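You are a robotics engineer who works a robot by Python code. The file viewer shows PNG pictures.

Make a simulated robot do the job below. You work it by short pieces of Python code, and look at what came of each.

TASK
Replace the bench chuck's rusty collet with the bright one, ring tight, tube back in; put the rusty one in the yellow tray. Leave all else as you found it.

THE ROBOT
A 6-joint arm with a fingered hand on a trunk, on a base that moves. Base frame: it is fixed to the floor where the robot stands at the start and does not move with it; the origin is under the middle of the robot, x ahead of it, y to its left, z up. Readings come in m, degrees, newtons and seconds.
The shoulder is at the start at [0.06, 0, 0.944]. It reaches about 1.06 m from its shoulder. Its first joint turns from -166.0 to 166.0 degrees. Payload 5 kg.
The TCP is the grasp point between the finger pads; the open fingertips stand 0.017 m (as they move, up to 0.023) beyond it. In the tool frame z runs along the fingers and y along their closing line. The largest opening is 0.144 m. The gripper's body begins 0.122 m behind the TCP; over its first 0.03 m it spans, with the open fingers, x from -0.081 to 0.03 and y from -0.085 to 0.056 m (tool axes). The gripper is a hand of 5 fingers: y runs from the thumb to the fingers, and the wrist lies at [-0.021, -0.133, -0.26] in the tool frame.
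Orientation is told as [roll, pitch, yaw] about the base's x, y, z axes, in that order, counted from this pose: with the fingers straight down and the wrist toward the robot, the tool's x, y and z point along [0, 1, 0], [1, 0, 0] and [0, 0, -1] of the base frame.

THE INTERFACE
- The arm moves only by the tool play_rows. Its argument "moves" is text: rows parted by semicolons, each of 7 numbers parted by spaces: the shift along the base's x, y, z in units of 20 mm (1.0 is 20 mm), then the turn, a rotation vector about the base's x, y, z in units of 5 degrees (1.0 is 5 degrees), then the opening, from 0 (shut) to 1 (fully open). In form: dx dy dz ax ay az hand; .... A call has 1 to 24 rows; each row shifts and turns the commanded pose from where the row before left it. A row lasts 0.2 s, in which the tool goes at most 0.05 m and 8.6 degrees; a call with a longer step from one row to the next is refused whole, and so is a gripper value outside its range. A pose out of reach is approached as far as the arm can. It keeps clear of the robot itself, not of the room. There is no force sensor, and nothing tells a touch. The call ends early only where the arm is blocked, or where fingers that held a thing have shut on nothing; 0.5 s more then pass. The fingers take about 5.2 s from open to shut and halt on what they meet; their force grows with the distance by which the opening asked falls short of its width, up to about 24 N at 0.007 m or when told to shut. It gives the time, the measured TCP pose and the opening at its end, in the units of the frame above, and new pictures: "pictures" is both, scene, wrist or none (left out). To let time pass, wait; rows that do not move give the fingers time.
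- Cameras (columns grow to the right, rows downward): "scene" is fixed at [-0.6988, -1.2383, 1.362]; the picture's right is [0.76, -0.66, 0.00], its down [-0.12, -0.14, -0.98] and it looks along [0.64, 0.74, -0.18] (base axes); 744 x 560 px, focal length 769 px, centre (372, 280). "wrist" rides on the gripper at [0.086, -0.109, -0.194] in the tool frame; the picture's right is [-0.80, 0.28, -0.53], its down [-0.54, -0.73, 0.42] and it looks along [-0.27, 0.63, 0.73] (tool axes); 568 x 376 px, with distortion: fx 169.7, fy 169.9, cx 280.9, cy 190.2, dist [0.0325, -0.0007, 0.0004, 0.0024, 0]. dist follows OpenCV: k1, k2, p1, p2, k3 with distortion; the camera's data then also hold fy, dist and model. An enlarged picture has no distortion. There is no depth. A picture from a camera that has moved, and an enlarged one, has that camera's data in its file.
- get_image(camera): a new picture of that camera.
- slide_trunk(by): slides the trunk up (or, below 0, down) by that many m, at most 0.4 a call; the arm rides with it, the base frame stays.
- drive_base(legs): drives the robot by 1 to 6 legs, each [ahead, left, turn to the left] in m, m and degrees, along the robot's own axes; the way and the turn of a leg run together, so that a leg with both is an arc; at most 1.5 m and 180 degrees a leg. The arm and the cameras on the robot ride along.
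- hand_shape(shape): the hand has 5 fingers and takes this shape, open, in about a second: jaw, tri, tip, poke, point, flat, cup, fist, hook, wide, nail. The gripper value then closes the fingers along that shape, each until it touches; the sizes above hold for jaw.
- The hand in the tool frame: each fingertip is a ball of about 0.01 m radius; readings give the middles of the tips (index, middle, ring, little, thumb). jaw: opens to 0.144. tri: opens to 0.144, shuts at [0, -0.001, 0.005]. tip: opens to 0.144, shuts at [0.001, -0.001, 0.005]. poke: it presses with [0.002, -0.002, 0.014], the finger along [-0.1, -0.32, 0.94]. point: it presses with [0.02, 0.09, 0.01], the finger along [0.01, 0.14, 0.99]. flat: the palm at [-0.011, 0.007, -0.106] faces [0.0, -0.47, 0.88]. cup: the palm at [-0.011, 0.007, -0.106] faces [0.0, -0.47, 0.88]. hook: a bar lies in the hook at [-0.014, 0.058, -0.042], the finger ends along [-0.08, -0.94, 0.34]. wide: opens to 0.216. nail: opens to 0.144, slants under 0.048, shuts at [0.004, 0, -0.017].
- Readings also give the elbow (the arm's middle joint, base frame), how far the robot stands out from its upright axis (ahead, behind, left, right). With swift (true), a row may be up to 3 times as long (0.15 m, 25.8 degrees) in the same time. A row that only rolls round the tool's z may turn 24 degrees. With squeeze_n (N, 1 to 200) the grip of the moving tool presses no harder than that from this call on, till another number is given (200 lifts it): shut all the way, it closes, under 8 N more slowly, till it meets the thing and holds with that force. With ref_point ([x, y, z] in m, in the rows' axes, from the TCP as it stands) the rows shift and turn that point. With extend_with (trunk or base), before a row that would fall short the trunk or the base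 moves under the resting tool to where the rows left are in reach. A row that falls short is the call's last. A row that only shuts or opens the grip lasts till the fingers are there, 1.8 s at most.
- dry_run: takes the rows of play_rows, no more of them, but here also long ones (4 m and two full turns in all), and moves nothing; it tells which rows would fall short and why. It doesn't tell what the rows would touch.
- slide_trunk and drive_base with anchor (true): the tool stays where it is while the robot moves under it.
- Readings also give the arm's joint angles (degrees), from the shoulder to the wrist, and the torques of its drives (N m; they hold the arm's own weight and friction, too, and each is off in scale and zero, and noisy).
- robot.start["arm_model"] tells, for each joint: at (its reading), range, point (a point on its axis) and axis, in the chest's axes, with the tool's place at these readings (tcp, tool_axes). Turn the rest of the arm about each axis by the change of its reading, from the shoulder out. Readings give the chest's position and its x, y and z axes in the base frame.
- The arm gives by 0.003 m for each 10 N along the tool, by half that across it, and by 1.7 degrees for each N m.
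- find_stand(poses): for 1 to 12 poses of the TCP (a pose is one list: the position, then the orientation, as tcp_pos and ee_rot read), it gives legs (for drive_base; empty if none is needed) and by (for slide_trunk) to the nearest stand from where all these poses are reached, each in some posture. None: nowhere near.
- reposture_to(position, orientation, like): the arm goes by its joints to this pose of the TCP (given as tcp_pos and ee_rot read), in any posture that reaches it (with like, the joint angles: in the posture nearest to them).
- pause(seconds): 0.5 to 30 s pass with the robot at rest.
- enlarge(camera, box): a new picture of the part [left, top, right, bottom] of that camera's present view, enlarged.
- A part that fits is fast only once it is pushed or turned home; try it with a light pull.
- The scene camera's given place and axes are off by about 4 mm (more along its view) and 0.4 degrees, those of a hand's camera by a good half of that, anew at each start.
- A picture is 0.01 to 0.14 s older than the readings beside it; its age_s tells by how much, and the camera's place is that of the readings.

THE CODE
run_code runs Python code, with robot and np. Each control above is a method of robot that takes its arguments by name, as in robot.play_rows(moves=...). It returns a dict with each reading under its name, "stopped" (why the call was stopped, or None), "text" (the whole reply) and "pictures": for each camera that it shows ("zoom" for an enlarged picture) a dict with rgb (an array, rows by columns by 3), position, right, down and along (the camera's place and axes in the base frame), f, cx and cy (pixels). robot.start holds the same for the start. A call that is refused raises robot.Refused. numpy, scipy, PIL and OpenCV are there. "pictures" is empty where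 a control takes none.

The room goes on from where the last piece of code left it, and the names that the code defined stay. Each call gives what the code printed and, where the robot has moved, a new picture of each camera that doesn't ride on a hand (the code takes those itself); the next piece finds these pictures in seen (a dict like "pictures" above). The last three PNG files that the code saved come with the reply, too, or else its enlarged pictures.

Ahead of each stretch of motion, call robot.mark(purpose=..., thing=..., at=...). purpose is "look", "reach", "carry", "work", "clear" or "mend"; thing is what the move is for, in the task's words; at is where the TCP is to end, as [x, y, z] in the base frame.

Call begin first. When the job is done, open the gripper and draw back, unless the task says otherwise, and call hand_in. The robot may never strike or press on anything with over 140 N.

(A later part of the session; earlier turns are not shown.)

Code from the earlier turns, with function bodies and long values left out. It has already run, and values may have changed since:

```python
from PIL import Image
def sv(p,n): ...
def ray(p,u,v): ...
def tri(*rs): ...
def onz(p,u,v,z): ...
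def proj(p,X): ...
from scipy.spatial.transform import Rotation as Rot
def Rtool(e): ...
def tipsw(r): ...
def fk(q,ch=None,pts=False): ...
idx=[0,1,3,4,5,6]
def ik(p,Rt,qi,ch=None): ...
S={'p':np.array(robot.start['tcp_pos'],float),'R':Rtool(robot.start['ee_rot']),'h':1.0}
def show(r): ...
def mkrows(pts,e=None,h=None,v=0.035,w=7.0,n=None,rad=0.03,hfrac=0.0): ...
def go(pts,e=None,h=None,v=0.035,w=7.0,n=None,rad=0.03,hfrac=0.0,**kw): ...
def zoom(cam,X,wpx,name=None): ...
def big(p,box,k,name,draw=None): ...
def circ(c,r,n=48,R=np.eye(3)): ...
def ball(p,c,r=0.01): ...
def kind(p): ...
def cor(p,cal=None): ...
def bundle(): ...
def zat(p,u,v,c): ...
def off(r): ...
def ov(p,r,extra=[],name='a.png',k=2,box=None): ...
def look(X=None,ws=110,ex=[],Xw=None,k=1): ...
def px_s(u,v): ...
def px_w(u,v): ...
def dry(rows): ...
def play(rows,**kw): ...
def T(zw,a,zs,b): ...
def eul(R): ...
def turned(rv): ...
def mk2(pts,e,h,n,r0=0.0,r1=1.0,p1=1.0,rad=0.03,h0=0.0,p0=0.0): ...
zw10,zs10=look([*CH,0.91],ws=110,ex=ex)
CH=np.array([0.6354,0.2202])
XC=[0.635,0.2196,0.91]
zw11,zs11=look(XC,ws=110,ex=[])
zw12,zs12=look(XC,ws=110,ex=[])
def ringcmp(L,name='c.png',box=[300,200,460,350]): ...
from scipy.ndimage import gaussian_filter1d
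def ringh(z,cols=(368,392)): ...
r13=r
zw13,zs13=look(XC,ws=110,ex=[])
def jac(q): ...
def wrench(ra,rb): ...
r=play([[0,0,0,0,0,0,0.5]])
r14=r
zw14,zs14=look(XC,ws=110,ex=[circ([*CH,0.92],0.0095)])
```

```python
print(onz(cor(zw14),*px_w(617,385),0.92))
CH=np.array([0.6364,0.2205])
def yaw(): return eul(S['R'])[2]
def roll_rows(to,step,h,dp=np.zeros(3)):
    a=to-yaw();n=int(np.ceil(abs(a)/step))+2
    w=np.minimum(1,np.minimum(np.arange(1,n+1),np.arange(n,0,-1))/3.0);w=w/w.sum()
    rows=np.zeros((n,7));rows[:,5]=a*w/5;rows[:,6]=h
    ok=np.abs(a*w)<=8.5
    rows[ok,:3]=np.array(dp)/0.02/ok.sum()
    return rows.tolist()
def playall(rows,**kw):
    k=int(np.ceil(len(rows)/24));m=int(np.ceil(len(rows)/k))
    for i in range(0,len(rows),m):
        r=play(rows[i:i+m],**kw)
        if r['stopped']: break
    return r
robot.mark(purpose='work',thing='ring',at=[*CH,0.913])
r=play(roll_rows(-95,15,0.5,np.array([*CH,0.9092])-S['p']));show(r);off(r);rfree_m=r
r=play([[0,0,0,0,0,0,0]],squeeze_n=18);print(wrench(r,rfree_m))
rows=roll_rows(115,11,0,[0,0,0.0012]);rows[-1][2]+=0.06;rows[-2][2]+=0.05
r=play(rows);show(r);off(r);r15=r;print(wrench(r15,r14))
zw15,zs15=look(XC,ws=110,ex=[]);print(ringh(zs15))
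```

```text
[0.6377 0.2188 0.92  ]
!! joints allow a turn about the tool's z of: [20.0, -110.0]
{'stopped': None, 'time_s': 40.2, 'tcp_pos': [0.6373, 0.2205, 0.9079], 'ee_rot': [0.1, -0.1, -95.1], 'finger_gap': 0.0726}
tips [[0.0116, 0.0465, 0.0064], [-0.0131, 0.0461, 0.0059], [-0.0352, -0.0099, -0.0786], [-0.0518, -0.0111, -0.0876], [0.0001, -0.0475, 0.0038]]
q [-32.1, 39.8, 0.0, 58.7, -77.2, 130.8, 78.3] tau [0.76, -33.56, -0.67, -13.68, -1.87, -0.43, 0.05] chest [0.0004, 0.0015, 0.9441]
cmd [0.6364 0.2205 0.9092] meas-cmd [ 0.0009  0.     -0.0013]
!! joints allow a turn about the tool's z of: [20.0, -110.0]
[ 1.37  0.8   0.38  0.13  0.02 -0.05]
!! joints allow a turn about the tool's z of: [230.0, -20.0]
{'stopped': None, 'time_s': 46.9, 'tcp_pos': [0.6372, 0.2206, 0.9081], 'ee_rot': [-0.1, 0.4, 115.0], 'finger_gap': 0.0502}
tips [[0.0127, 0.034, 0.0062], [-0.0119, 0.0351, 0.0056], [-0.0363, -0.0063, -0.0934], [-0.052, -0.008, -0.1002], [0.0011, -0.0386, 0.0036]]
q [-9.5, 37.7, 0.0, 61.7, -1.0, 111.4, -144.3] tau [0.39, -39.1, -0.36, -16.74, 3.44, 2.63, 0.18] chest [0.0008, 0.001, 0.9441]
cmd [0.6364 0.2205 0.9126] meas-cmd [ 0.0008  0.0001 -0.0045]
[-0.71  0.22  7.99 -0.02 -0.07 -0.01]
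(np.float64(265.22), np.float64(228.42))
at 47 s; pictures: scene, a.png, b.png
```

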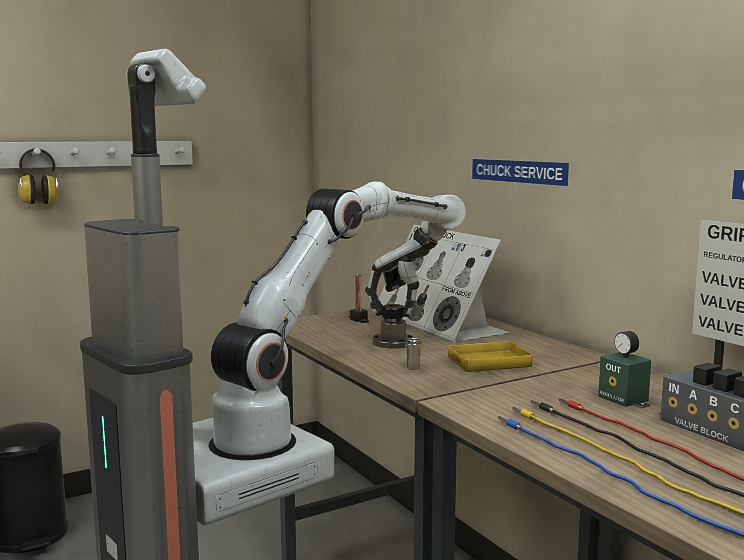

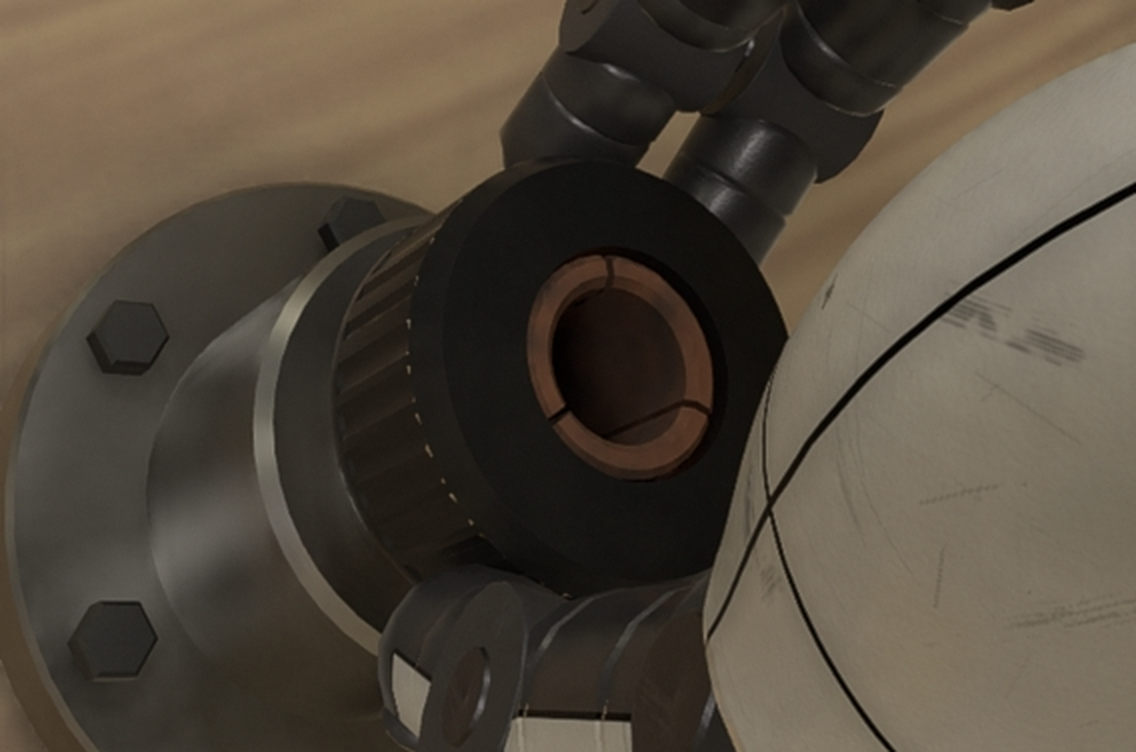

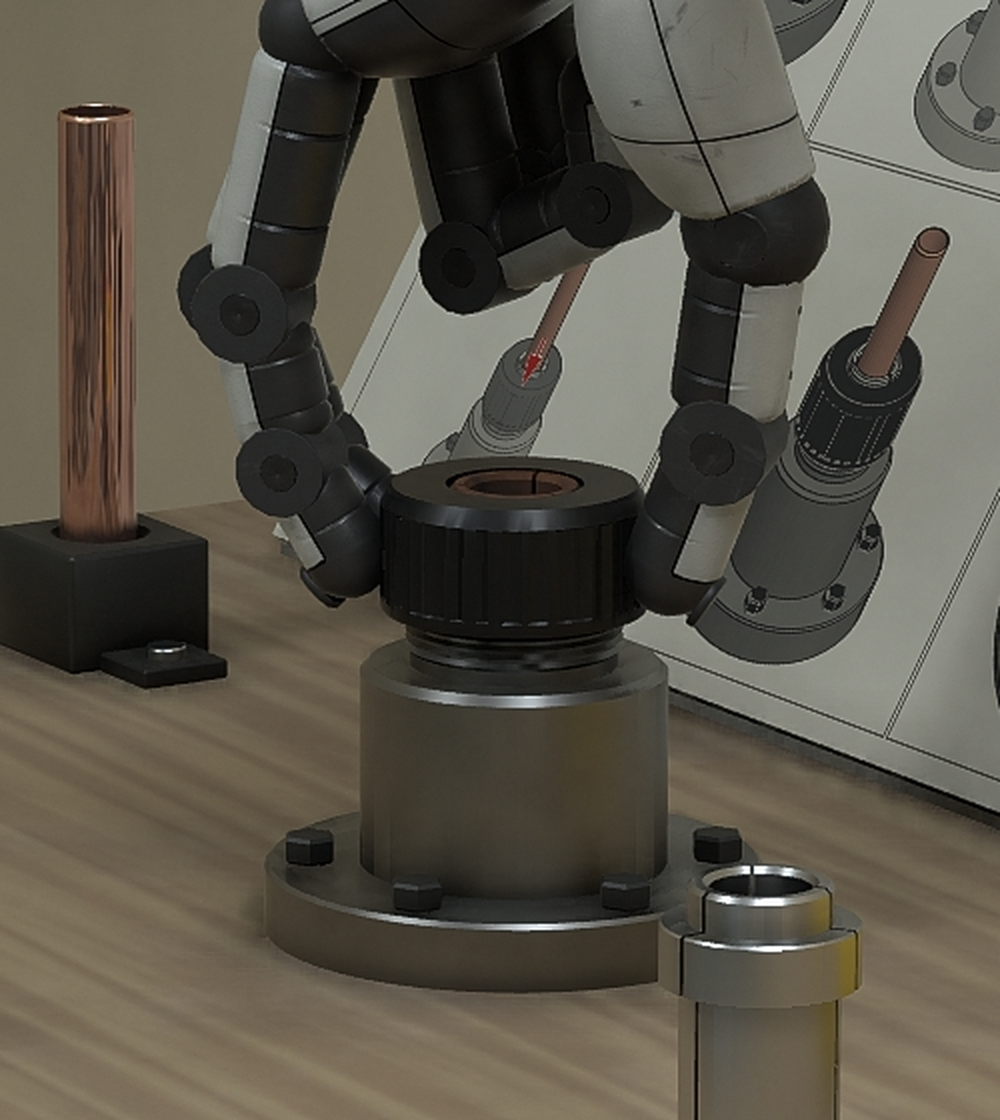

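```python
TOT=415
def unscrew():
    global TOT
    z0_=0.9085+TOT/360*0.002
    play([[0,0,0,0,0,0,0.5]])
    r=play(roll_rows(-95,15,0.5,np.array([*CH,z0_])-S['p']))
    r=play([[0,0,0,0,0,0,0]],squeeze_n=18)
    rows=roll_rows(115,11,0,[0,0,0.0012]);rows[-1][2]+=0.06;rows[-2][2]+=0.05
    r=play(rows);TOT+=210;show(r);off(r);print(TOT,wrench(r,r14))
    return r
r16=unscrew()
zw16,zs16=look(XC,ws=110,ex=[]);print(ringh(zs16))
```

```text
!! joints allow a turn about the tool's z of: [230.0, -20.0]
!! joints allow a turn about the tool's z of: [20.0, -230.0]
!! joints allow a turn about the tool's z of: [20.0, -230.0]
!! joints allow a turn about the tool's z of: [230.0, -20.0]
{'stopped': None, 'time_s': 59.3, 'tcp_pos': [0.6378, 0.2213, 0.9118], 'ee_rot': [-0.2, 0.0, 115.2], 'finger_gap': 0.0486}
tips [[0.013, 0.0339, 0.006], [-0.0118, 0.0349, 0.0061], [-0.0349, -0.0062, -0.0925], [-0.0524, -0.0068, -0.0992], [-0.0015, -0.0372, 0.0031]]
q [-9.5, 37.9, 0.0, 61.0, -1.3, 112.3, -144.8] tau [-0.4, -34.13, -0.64, -13.09, 2.32, 3.45, 0.46] chest [0.0023, 0.0011, 0.9445]
cmd [0.6364 0.2205 0.9142] meas-cmd [ 0.0014  0.0008 -0.0024]
625 [-7.47 -1.35  1.58 -0.1   0.03  0.09]
(np.float64(262.43), np.float64(225.8))
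at 59 s; pictures: scene, a.png, b.png
```

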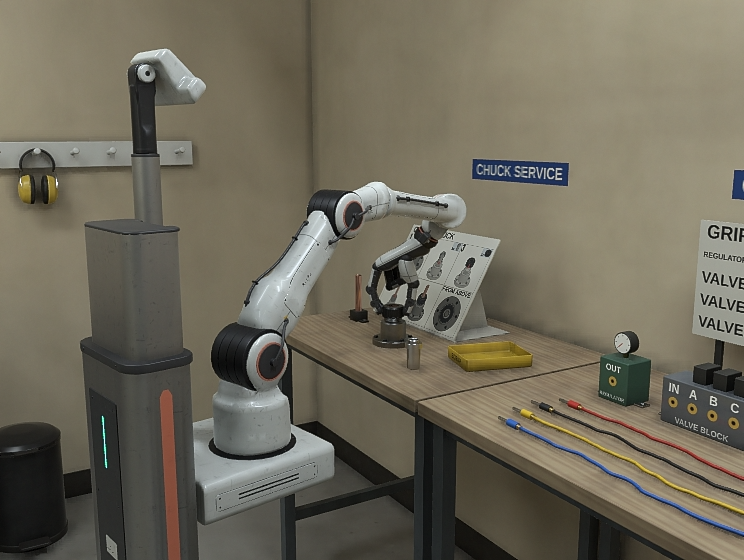

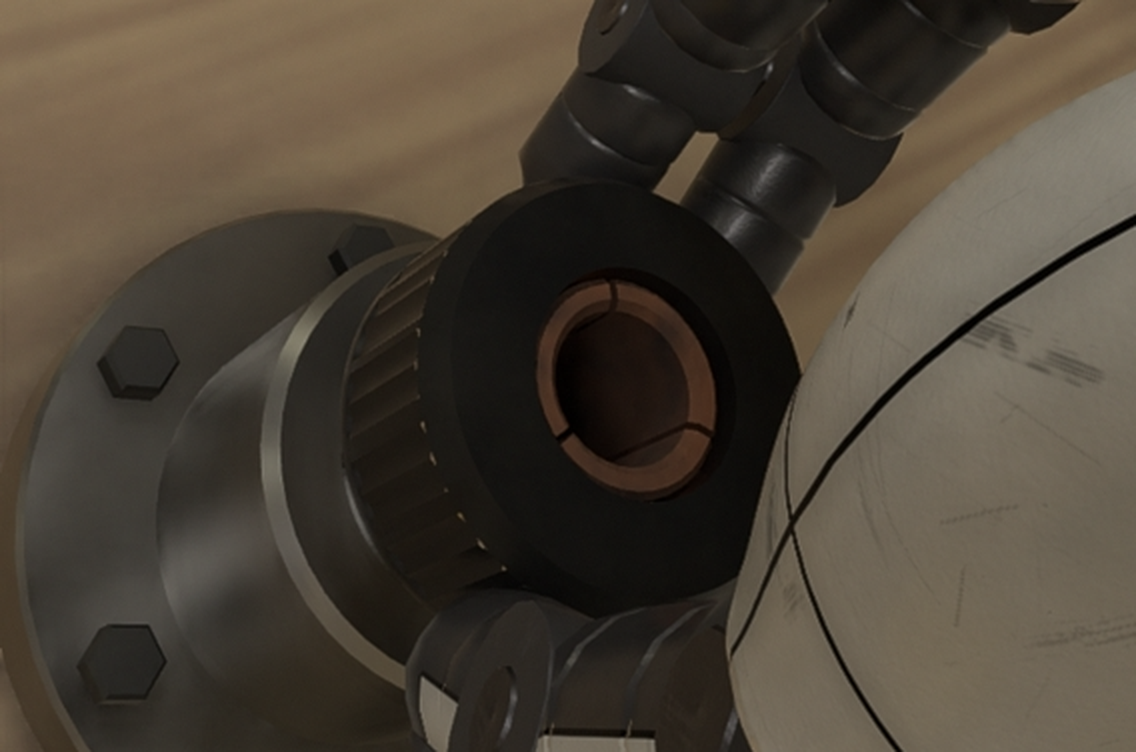

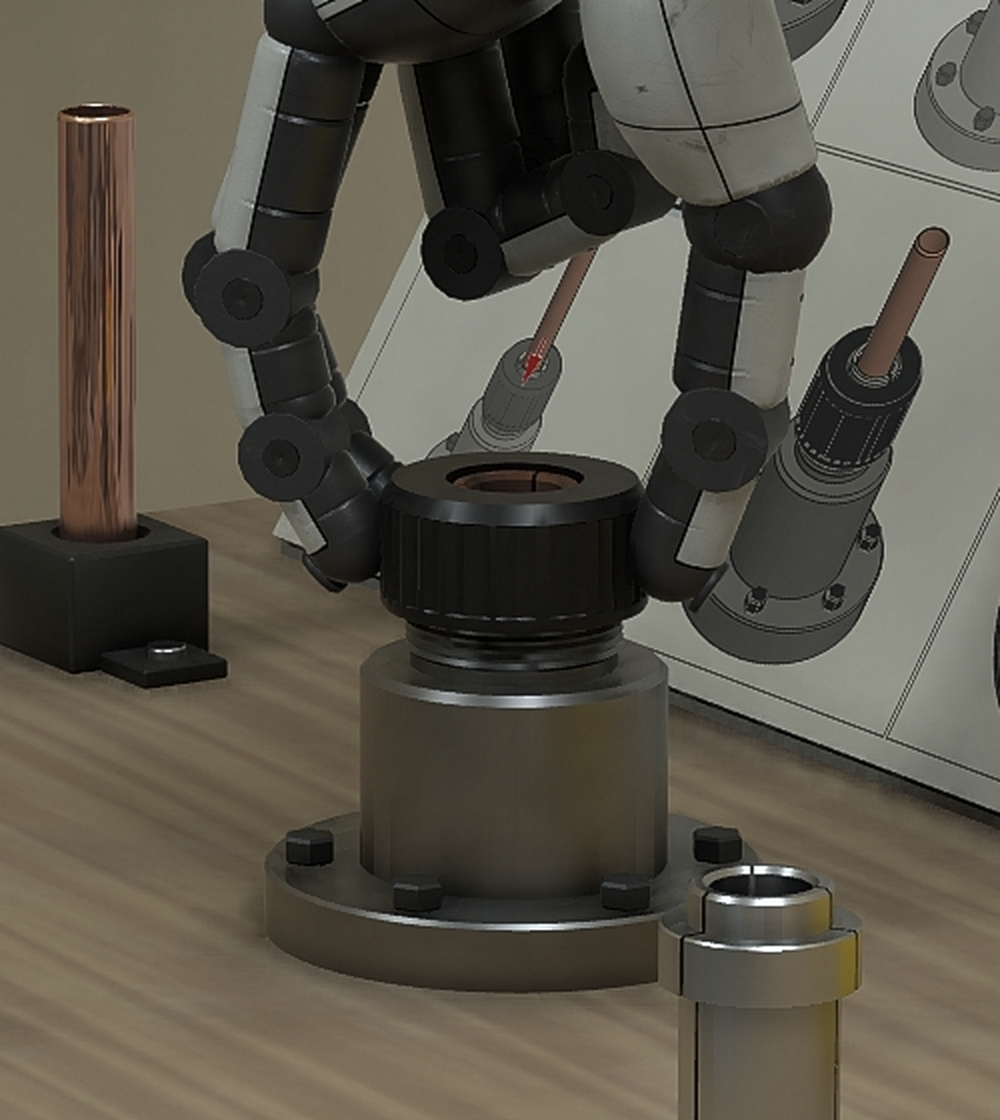

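```python
r17=unscrew()
zw17,zs17=look(XC,ws=110,ex=[]);print(ringh(zs17))
```

```text
!! joints allow a turn about the tool's z of: [230.0, -20.0]
!! joints allow a turn about the tool's z of: [20.0, -230.0]
!! joints allow a turn about the tool's z of: [20.0, -230.0]
!! joints allow a turn about the tool's z of: [230.0, -20.0]
{'stopped': None, 'time_s': 71.8, 'tcp_pos': [0.6368, 0.2206, 0.9128], 'ee_rot': [0.2, 0.1, 115.2], 'finger_gap': 0.047}
tips [[0.0127, 0.0324, 0.0068], [-0.013, 0.0339, 0.0063], [-0.0351, -0.0062, -0.0926], [-0.0535, -0.0071, -0.0995], [-0.0001, -0.0378, 0.0039]]
q [-9.5, 37.9, 0.0, 61.0, -1.5, 112.6, -144.7] tau [0.29, -37.98, -0.6, -17.15, 3.43, 2.6, 0.16] chest [0.0028, 0.0004, 0.9438]
cmd [0.6364 0.2205 0.9154] meas-cmd [ 0.0004  0.0001 -0.0026]
835 [-0.18  0.52  7.42 -0.03  0.02  0.04]
(np.float64(259.76), np.float64(223.21))
at 72 s; pictures: scene, a.png, b.png
```

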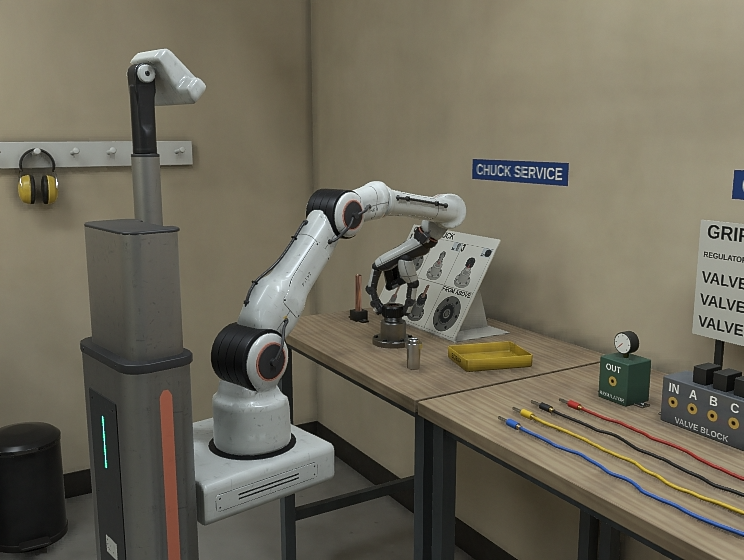

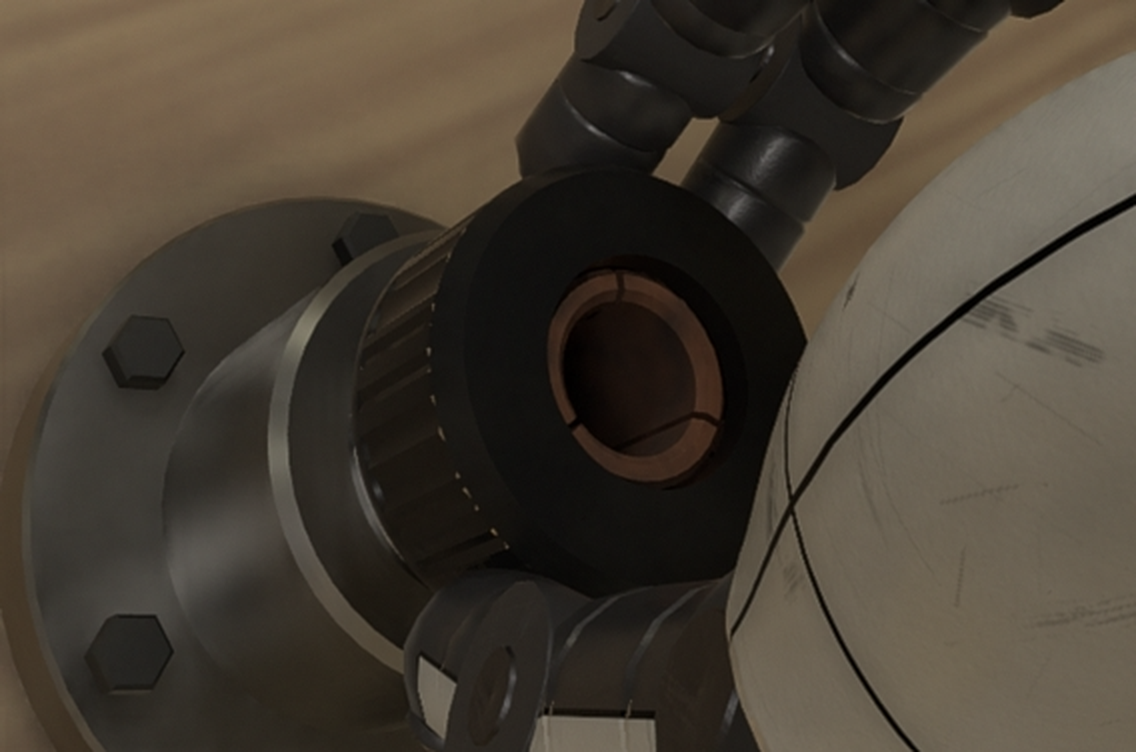

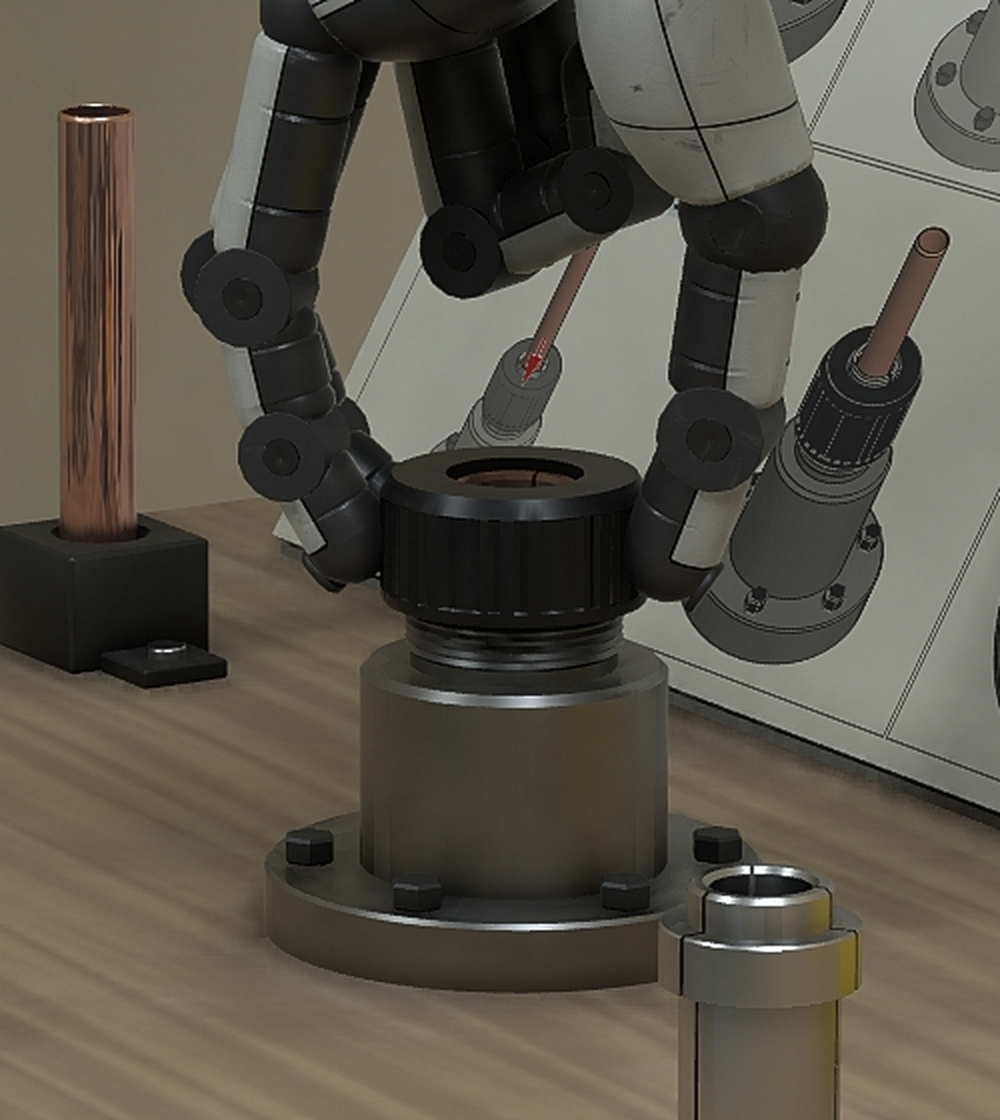

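```python
r18=unscrew()
zw18,zs18=look(XC,ws=110,ex=[]);print(ringh(zs18))
```

```text
!! joints allow a turn about the tool's z of: [230.0, -20.0]
!! joints allow a turn about the tool's z of: [20.0, -230.0]
!! joints allow a turn about the tool's z of: [20.0, -230.0]
!! joints allow a turn about the tool's z of: [230.0, -20.0]
{'stopped': None, 'time_s': 84.1, 'tcp_pos': [0.6372, 0.221, 0.913], 'ee_rot': [-0.4, 0.1, 115.3], 'finger_gap': 0.0484}
tips [[0.0124, 0.0339, 0.0063], [-0.0112, 0.0333, 0.0064], [-0.0361, -0.0058, -0.0928], [-0.0517, -0.0087, -0.0994], [-0.0017, -0.0382, 0.004]]
q [-9.5, 37.6, 0.0, 61.3, -1.2, 112.1, -144.9] tau [2.68, -37.58, -0.4, -16.06, 1.9, 2.84, 0.36] chest [0.0021, 0.0006, 0.9447]
cmd [0.6364 0.2205 0.9165] meas-cmd [ 0.0008  0.0005 -0.0035]
1045 [-3.71 -5.24  7.31 -0.09  0.04  0.09]
(np.float64(257.31), np.float64(220.67))
at 84 s; pictures: scene, a.png, b.png
```

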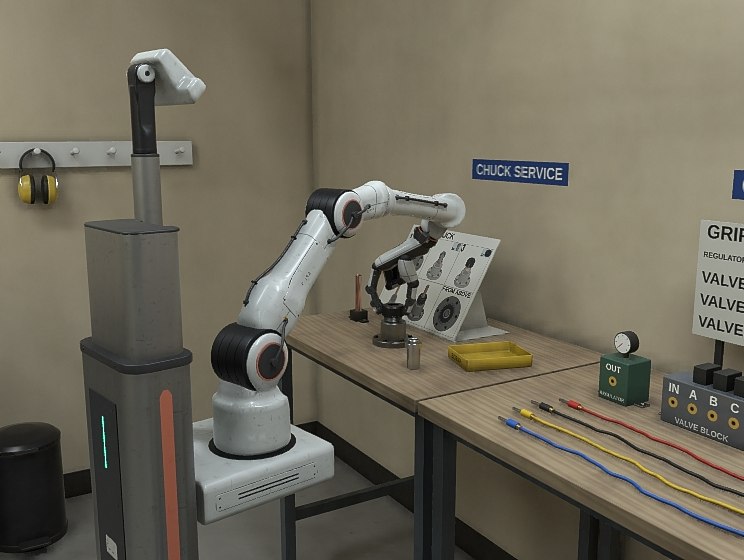

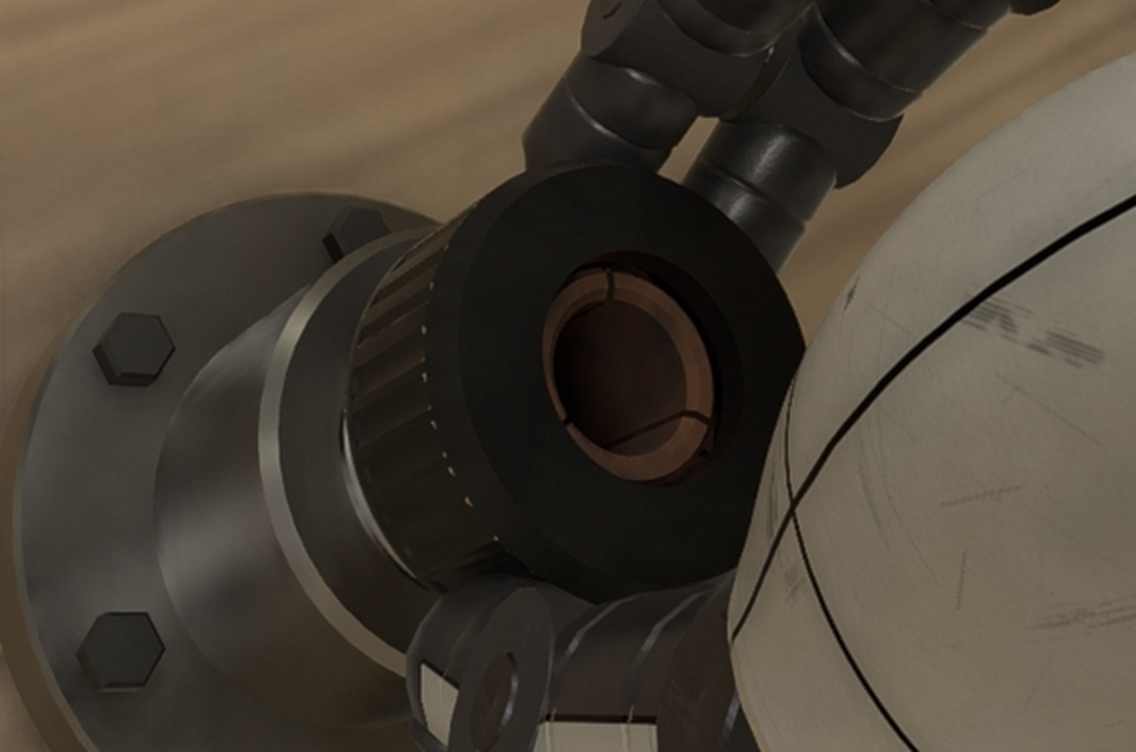

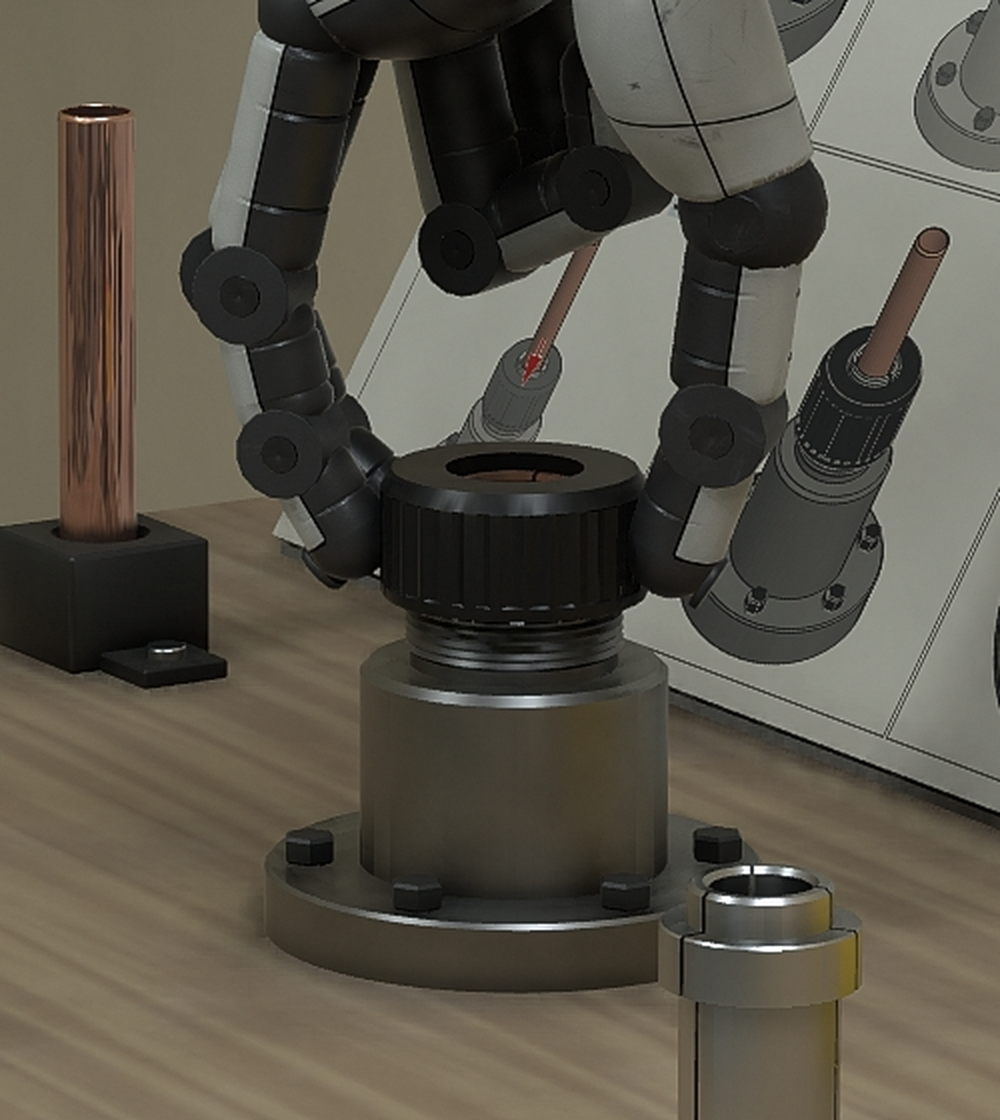

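```python
play([[0,0,0,0,0,0,0.5]])
r=play(roll_rows(-95,15,0.5,np.array([*CH,0.9155])-S['p']))
r=play([[0,0,0,0,0,0,0]],squeeze_n=18)
rows=roll_rows(0,11,0,[0,0,0.0008]);rows[-1][2]+=0.07;rows[-2][2]+=0.06
r=play(rows);TOT+=95;show(r);off(r);r19=r
zw19,zs19=look(XC,ws=110,ex=[]);print(ringh(zs19))
```

```text
!! joints allow a turn about the tool's z of: [230.0, -20.0]
!! joints allow a turn about the tool's z of: [20.0, -230.0]
!! joints allow a turn about the tool's z of: [20.0, -230.0]
!! joints allow a turn about the tool's z of: [110.0, -130.0]
{'stopped': None, 'time_s': 94.3, 'tcp_pos': [0.637, 0.22, 0.9176], 'ee_rot': [-0.4, 0.1, -0.1], 'finger_gap': 0.0483}
tips [[0.0121, 0.0336, 0.0064], [-0.0118, 0.0353, 0.0058], [-0.0359, -0.0056, -0.0936], [-0.0532, -0.007, -0.0996], [0.0002, -0.0375, 0.0036]]
q [-24.2, 8.0, 0.0, 102.8, -35.6, 43.4, 28.2] tau [1.3, -26.68, -0.59, -17.73, -0.68, -2.18, 0.12] chest [0.0015, 0.0015, 0.9436]
cmd [0.6364 0.2205 0.9189] meas-cmd [ 0.0006 -0.0005 -0.0013]
(np.float64(252.9), np.float64(216.61))
at 94 s; pictures: scene, a.png, b.png
```

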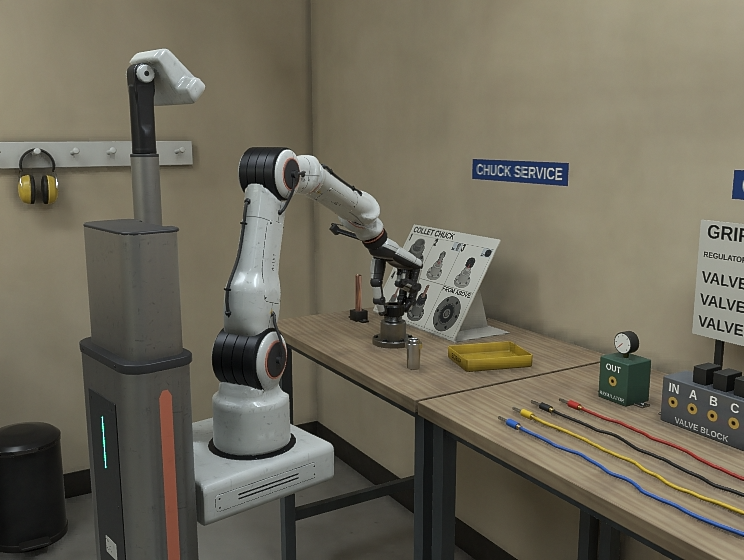

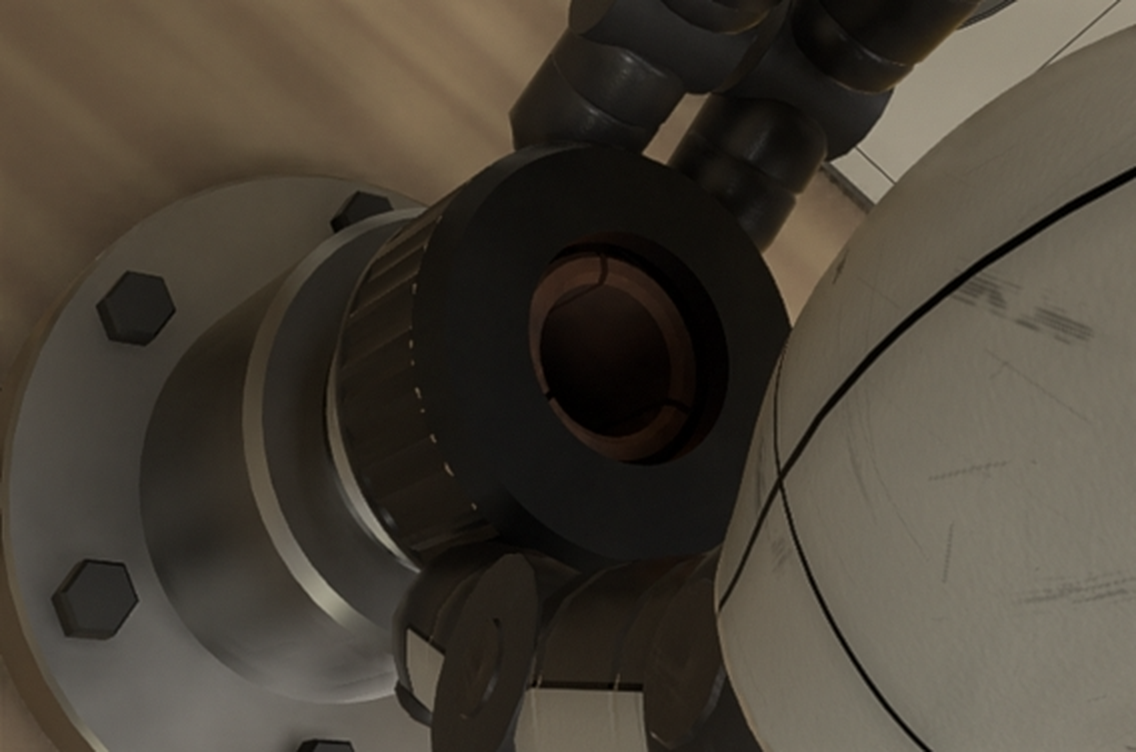

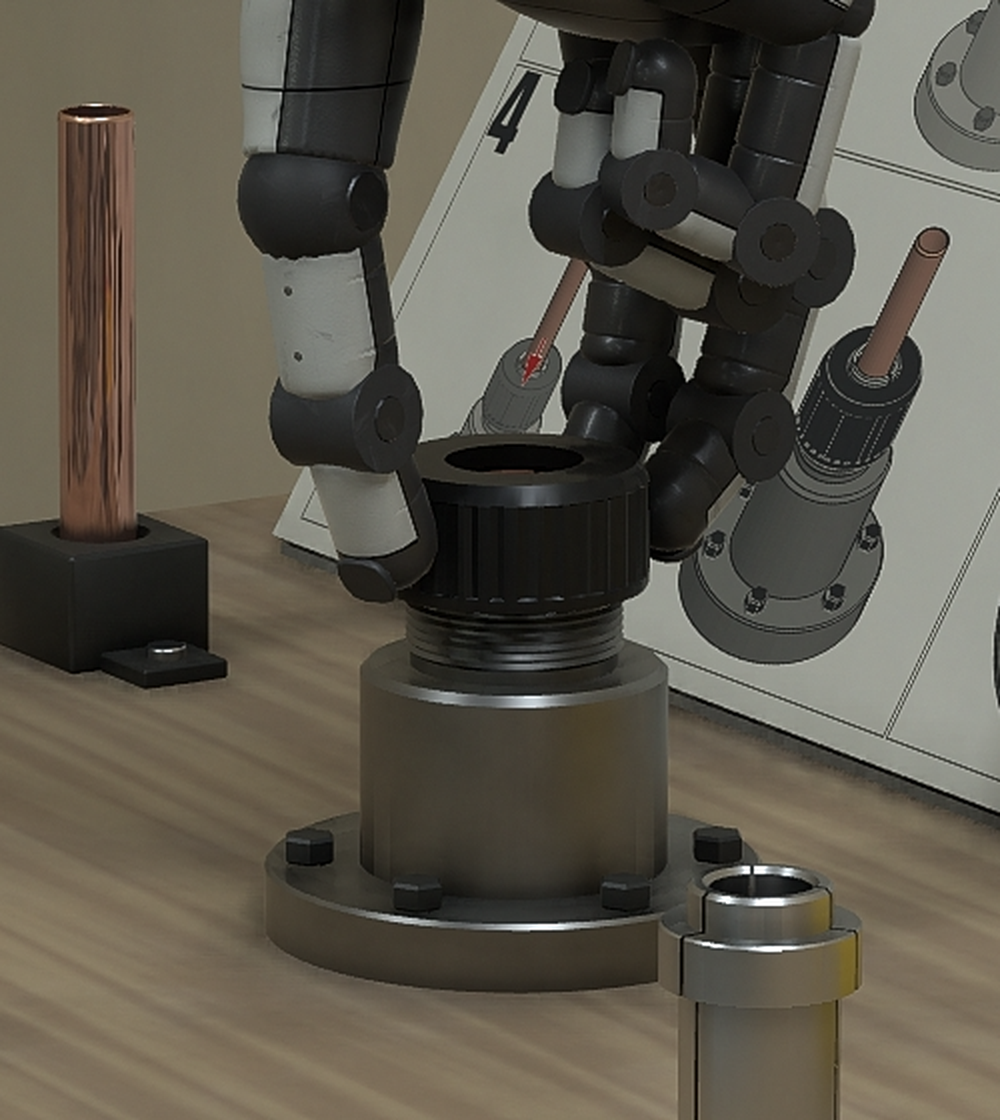

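```python
RINGPOSE=(S['p'].copy(),eul(S['R']))
RS=np.array([0.63,0.365])
robot.mark(purpose='carry',thing='ring',at=[*RS,0.843])
rows=mkrows([[*CH,0.957]],v=0.012)
r=play(rows);show(r);off(r);r20=r
zw20,zs20=look(XC,ws=110,ex=[])
```

```text
!! joints allow a turn about the tool's z of: [100.0, -130.0]
{'stopped': None, 'time_s': 95.8, 'tcp_pos': [0.6354, 0.221, 0.9556], 'ee_rot': [-0.3, 0.2, 0.4], 'finger_gap': 0.0483}
tips [[0.0121, 0.0336, 0.0064], [-0.0118, 0.0353, 0.0058], [-0.0359, -0.0056, -0.0936], [-0.0532, -0.007, -0.0996], [0.0002, -0.0375, 0.0036]]
q [-24.2, 6.5, 0.0, 99.2, -34.3, 48.8, 22.8] tau [1.06, -25.13, -0.63, -18.38, -0.71, -2.04, 0.07] chest [0.0015, 0.0014, 0.9436]
cmd [0.6364 0.2205 0.957 ] meas-cmd [-0.001   0.0005 -0.0014]
at 96 s; pictures: scene, a.png, b.png
```

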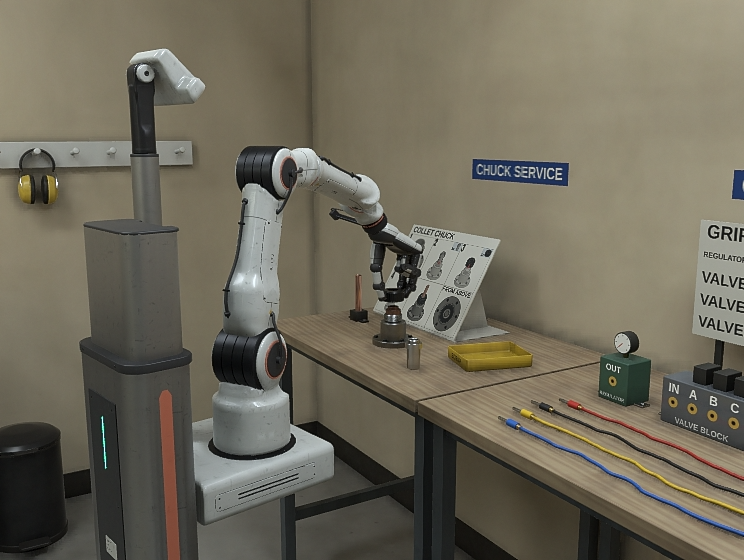

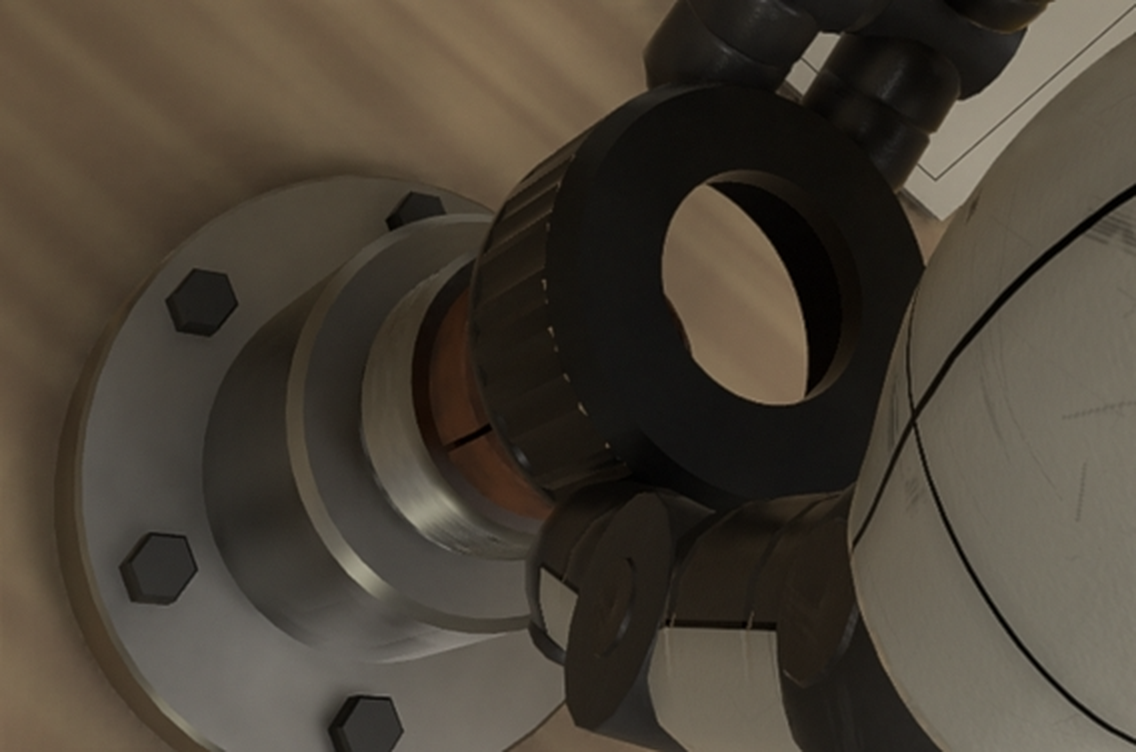

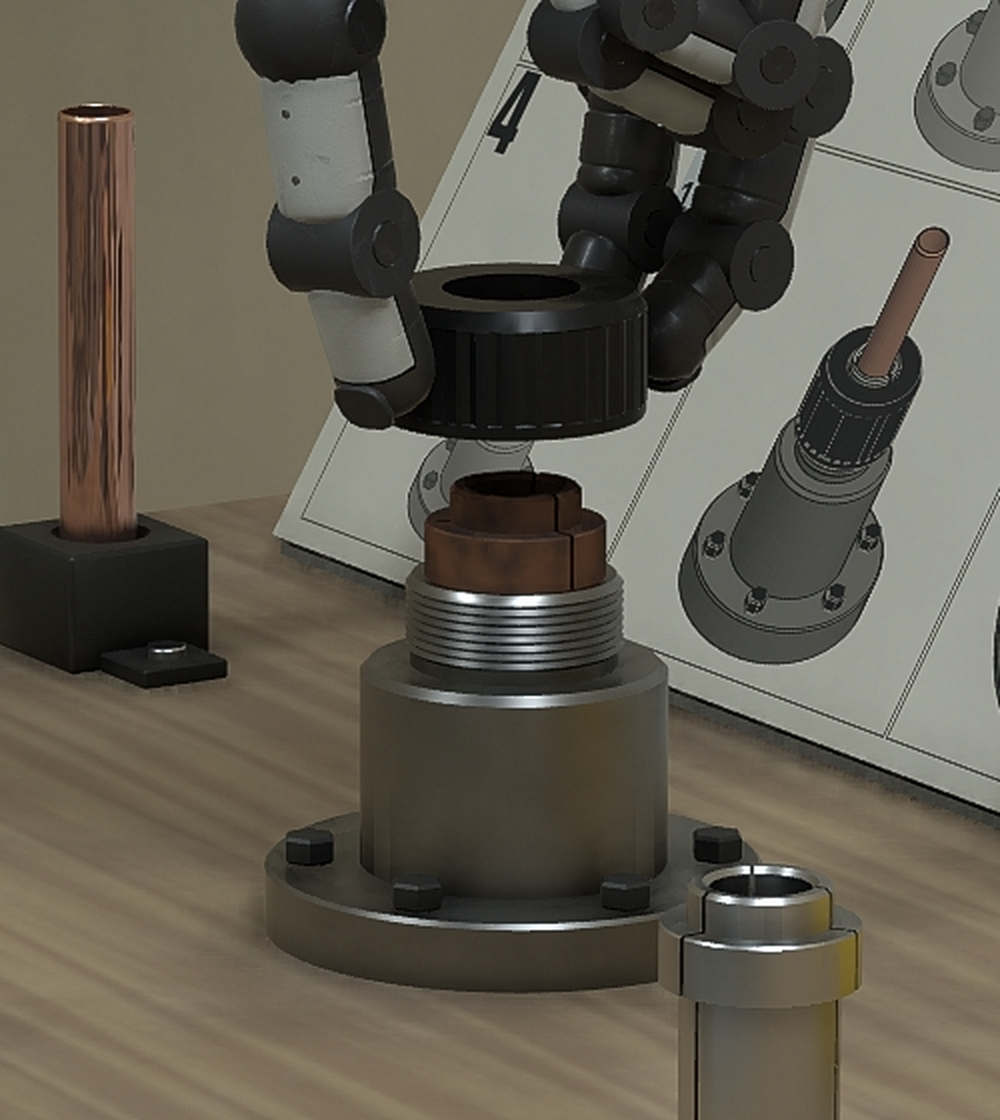

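```python
def zfront(p,u,v,c,rad):
    o,d=ray(cor(p),*px_s(u,v));hd=np.linalg.norm(d[:2]);t=((np.array(c[:2])-o[:2])@d[:2]/hd-rad)/hd;return round((o+t*d)[2],4)
rb=zfront(zs20,512,440,CH,0.027);zt_=zfront(zs20,512,991,CH,0.0555)
print('ring bottom',rb,'table',zt_,'collar top',zfront(zs20,515,536,CH,0.0195),'collar bot',zfront(zs20,515,596,CH,0.0195),'nose top',zfront(zs20,515,485,CH,0),'body top',zfront(zs20,515,696,CH,0.032))
zdown=0.957-(rb-zt_);print(zdown)
r=go([[0.632,0.33,0.957],[*RS,0.92],[*RS,zdown+0.003]],v=0.03,rad=0.04);off(r);r21=r
zw21,zs21=look([*RS,0.85],ws=110,ex=[])
```

```text
ring bottom 0.9358 table 0.8206 collar top 0.9128 collar bot 0.8994 nose top 0.9198 body top 0.8801
0.8418
!! joints allow a turn about the tool's z of: [90.0, -20.0]
{'stopped': None, 'time_s': 98.3, 'tcp_pos': [0.6283, 0.3651, 0.8423], 'ee_rot': [0.1, 0.3, 0.3], 'finger_gap': 0.0483}
tips [[0.0121, 0.0336, 0.0064], [-0.0118, 0.0353, 0.0058], [-0.0359, -0.0056, -0.0936], [-0.0532, -0.007, -0.0996], [0.0002, -0.0375, 0.0036]]
q [-38.0, 22.2, 0.0, 94.8, -47.6, 44.3, 50.2] tau [1.06, -30.87, -0.58, -17.92, -1.14, -1.63, 0.07] chest [0.0005, 0.0015, 0.943]
cmd [0.63   0.365  0.8448] meas-cmd [-0.0017  0.0001 -0.0025]
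at 98 s; pictures: scene, a.png, b.png
```

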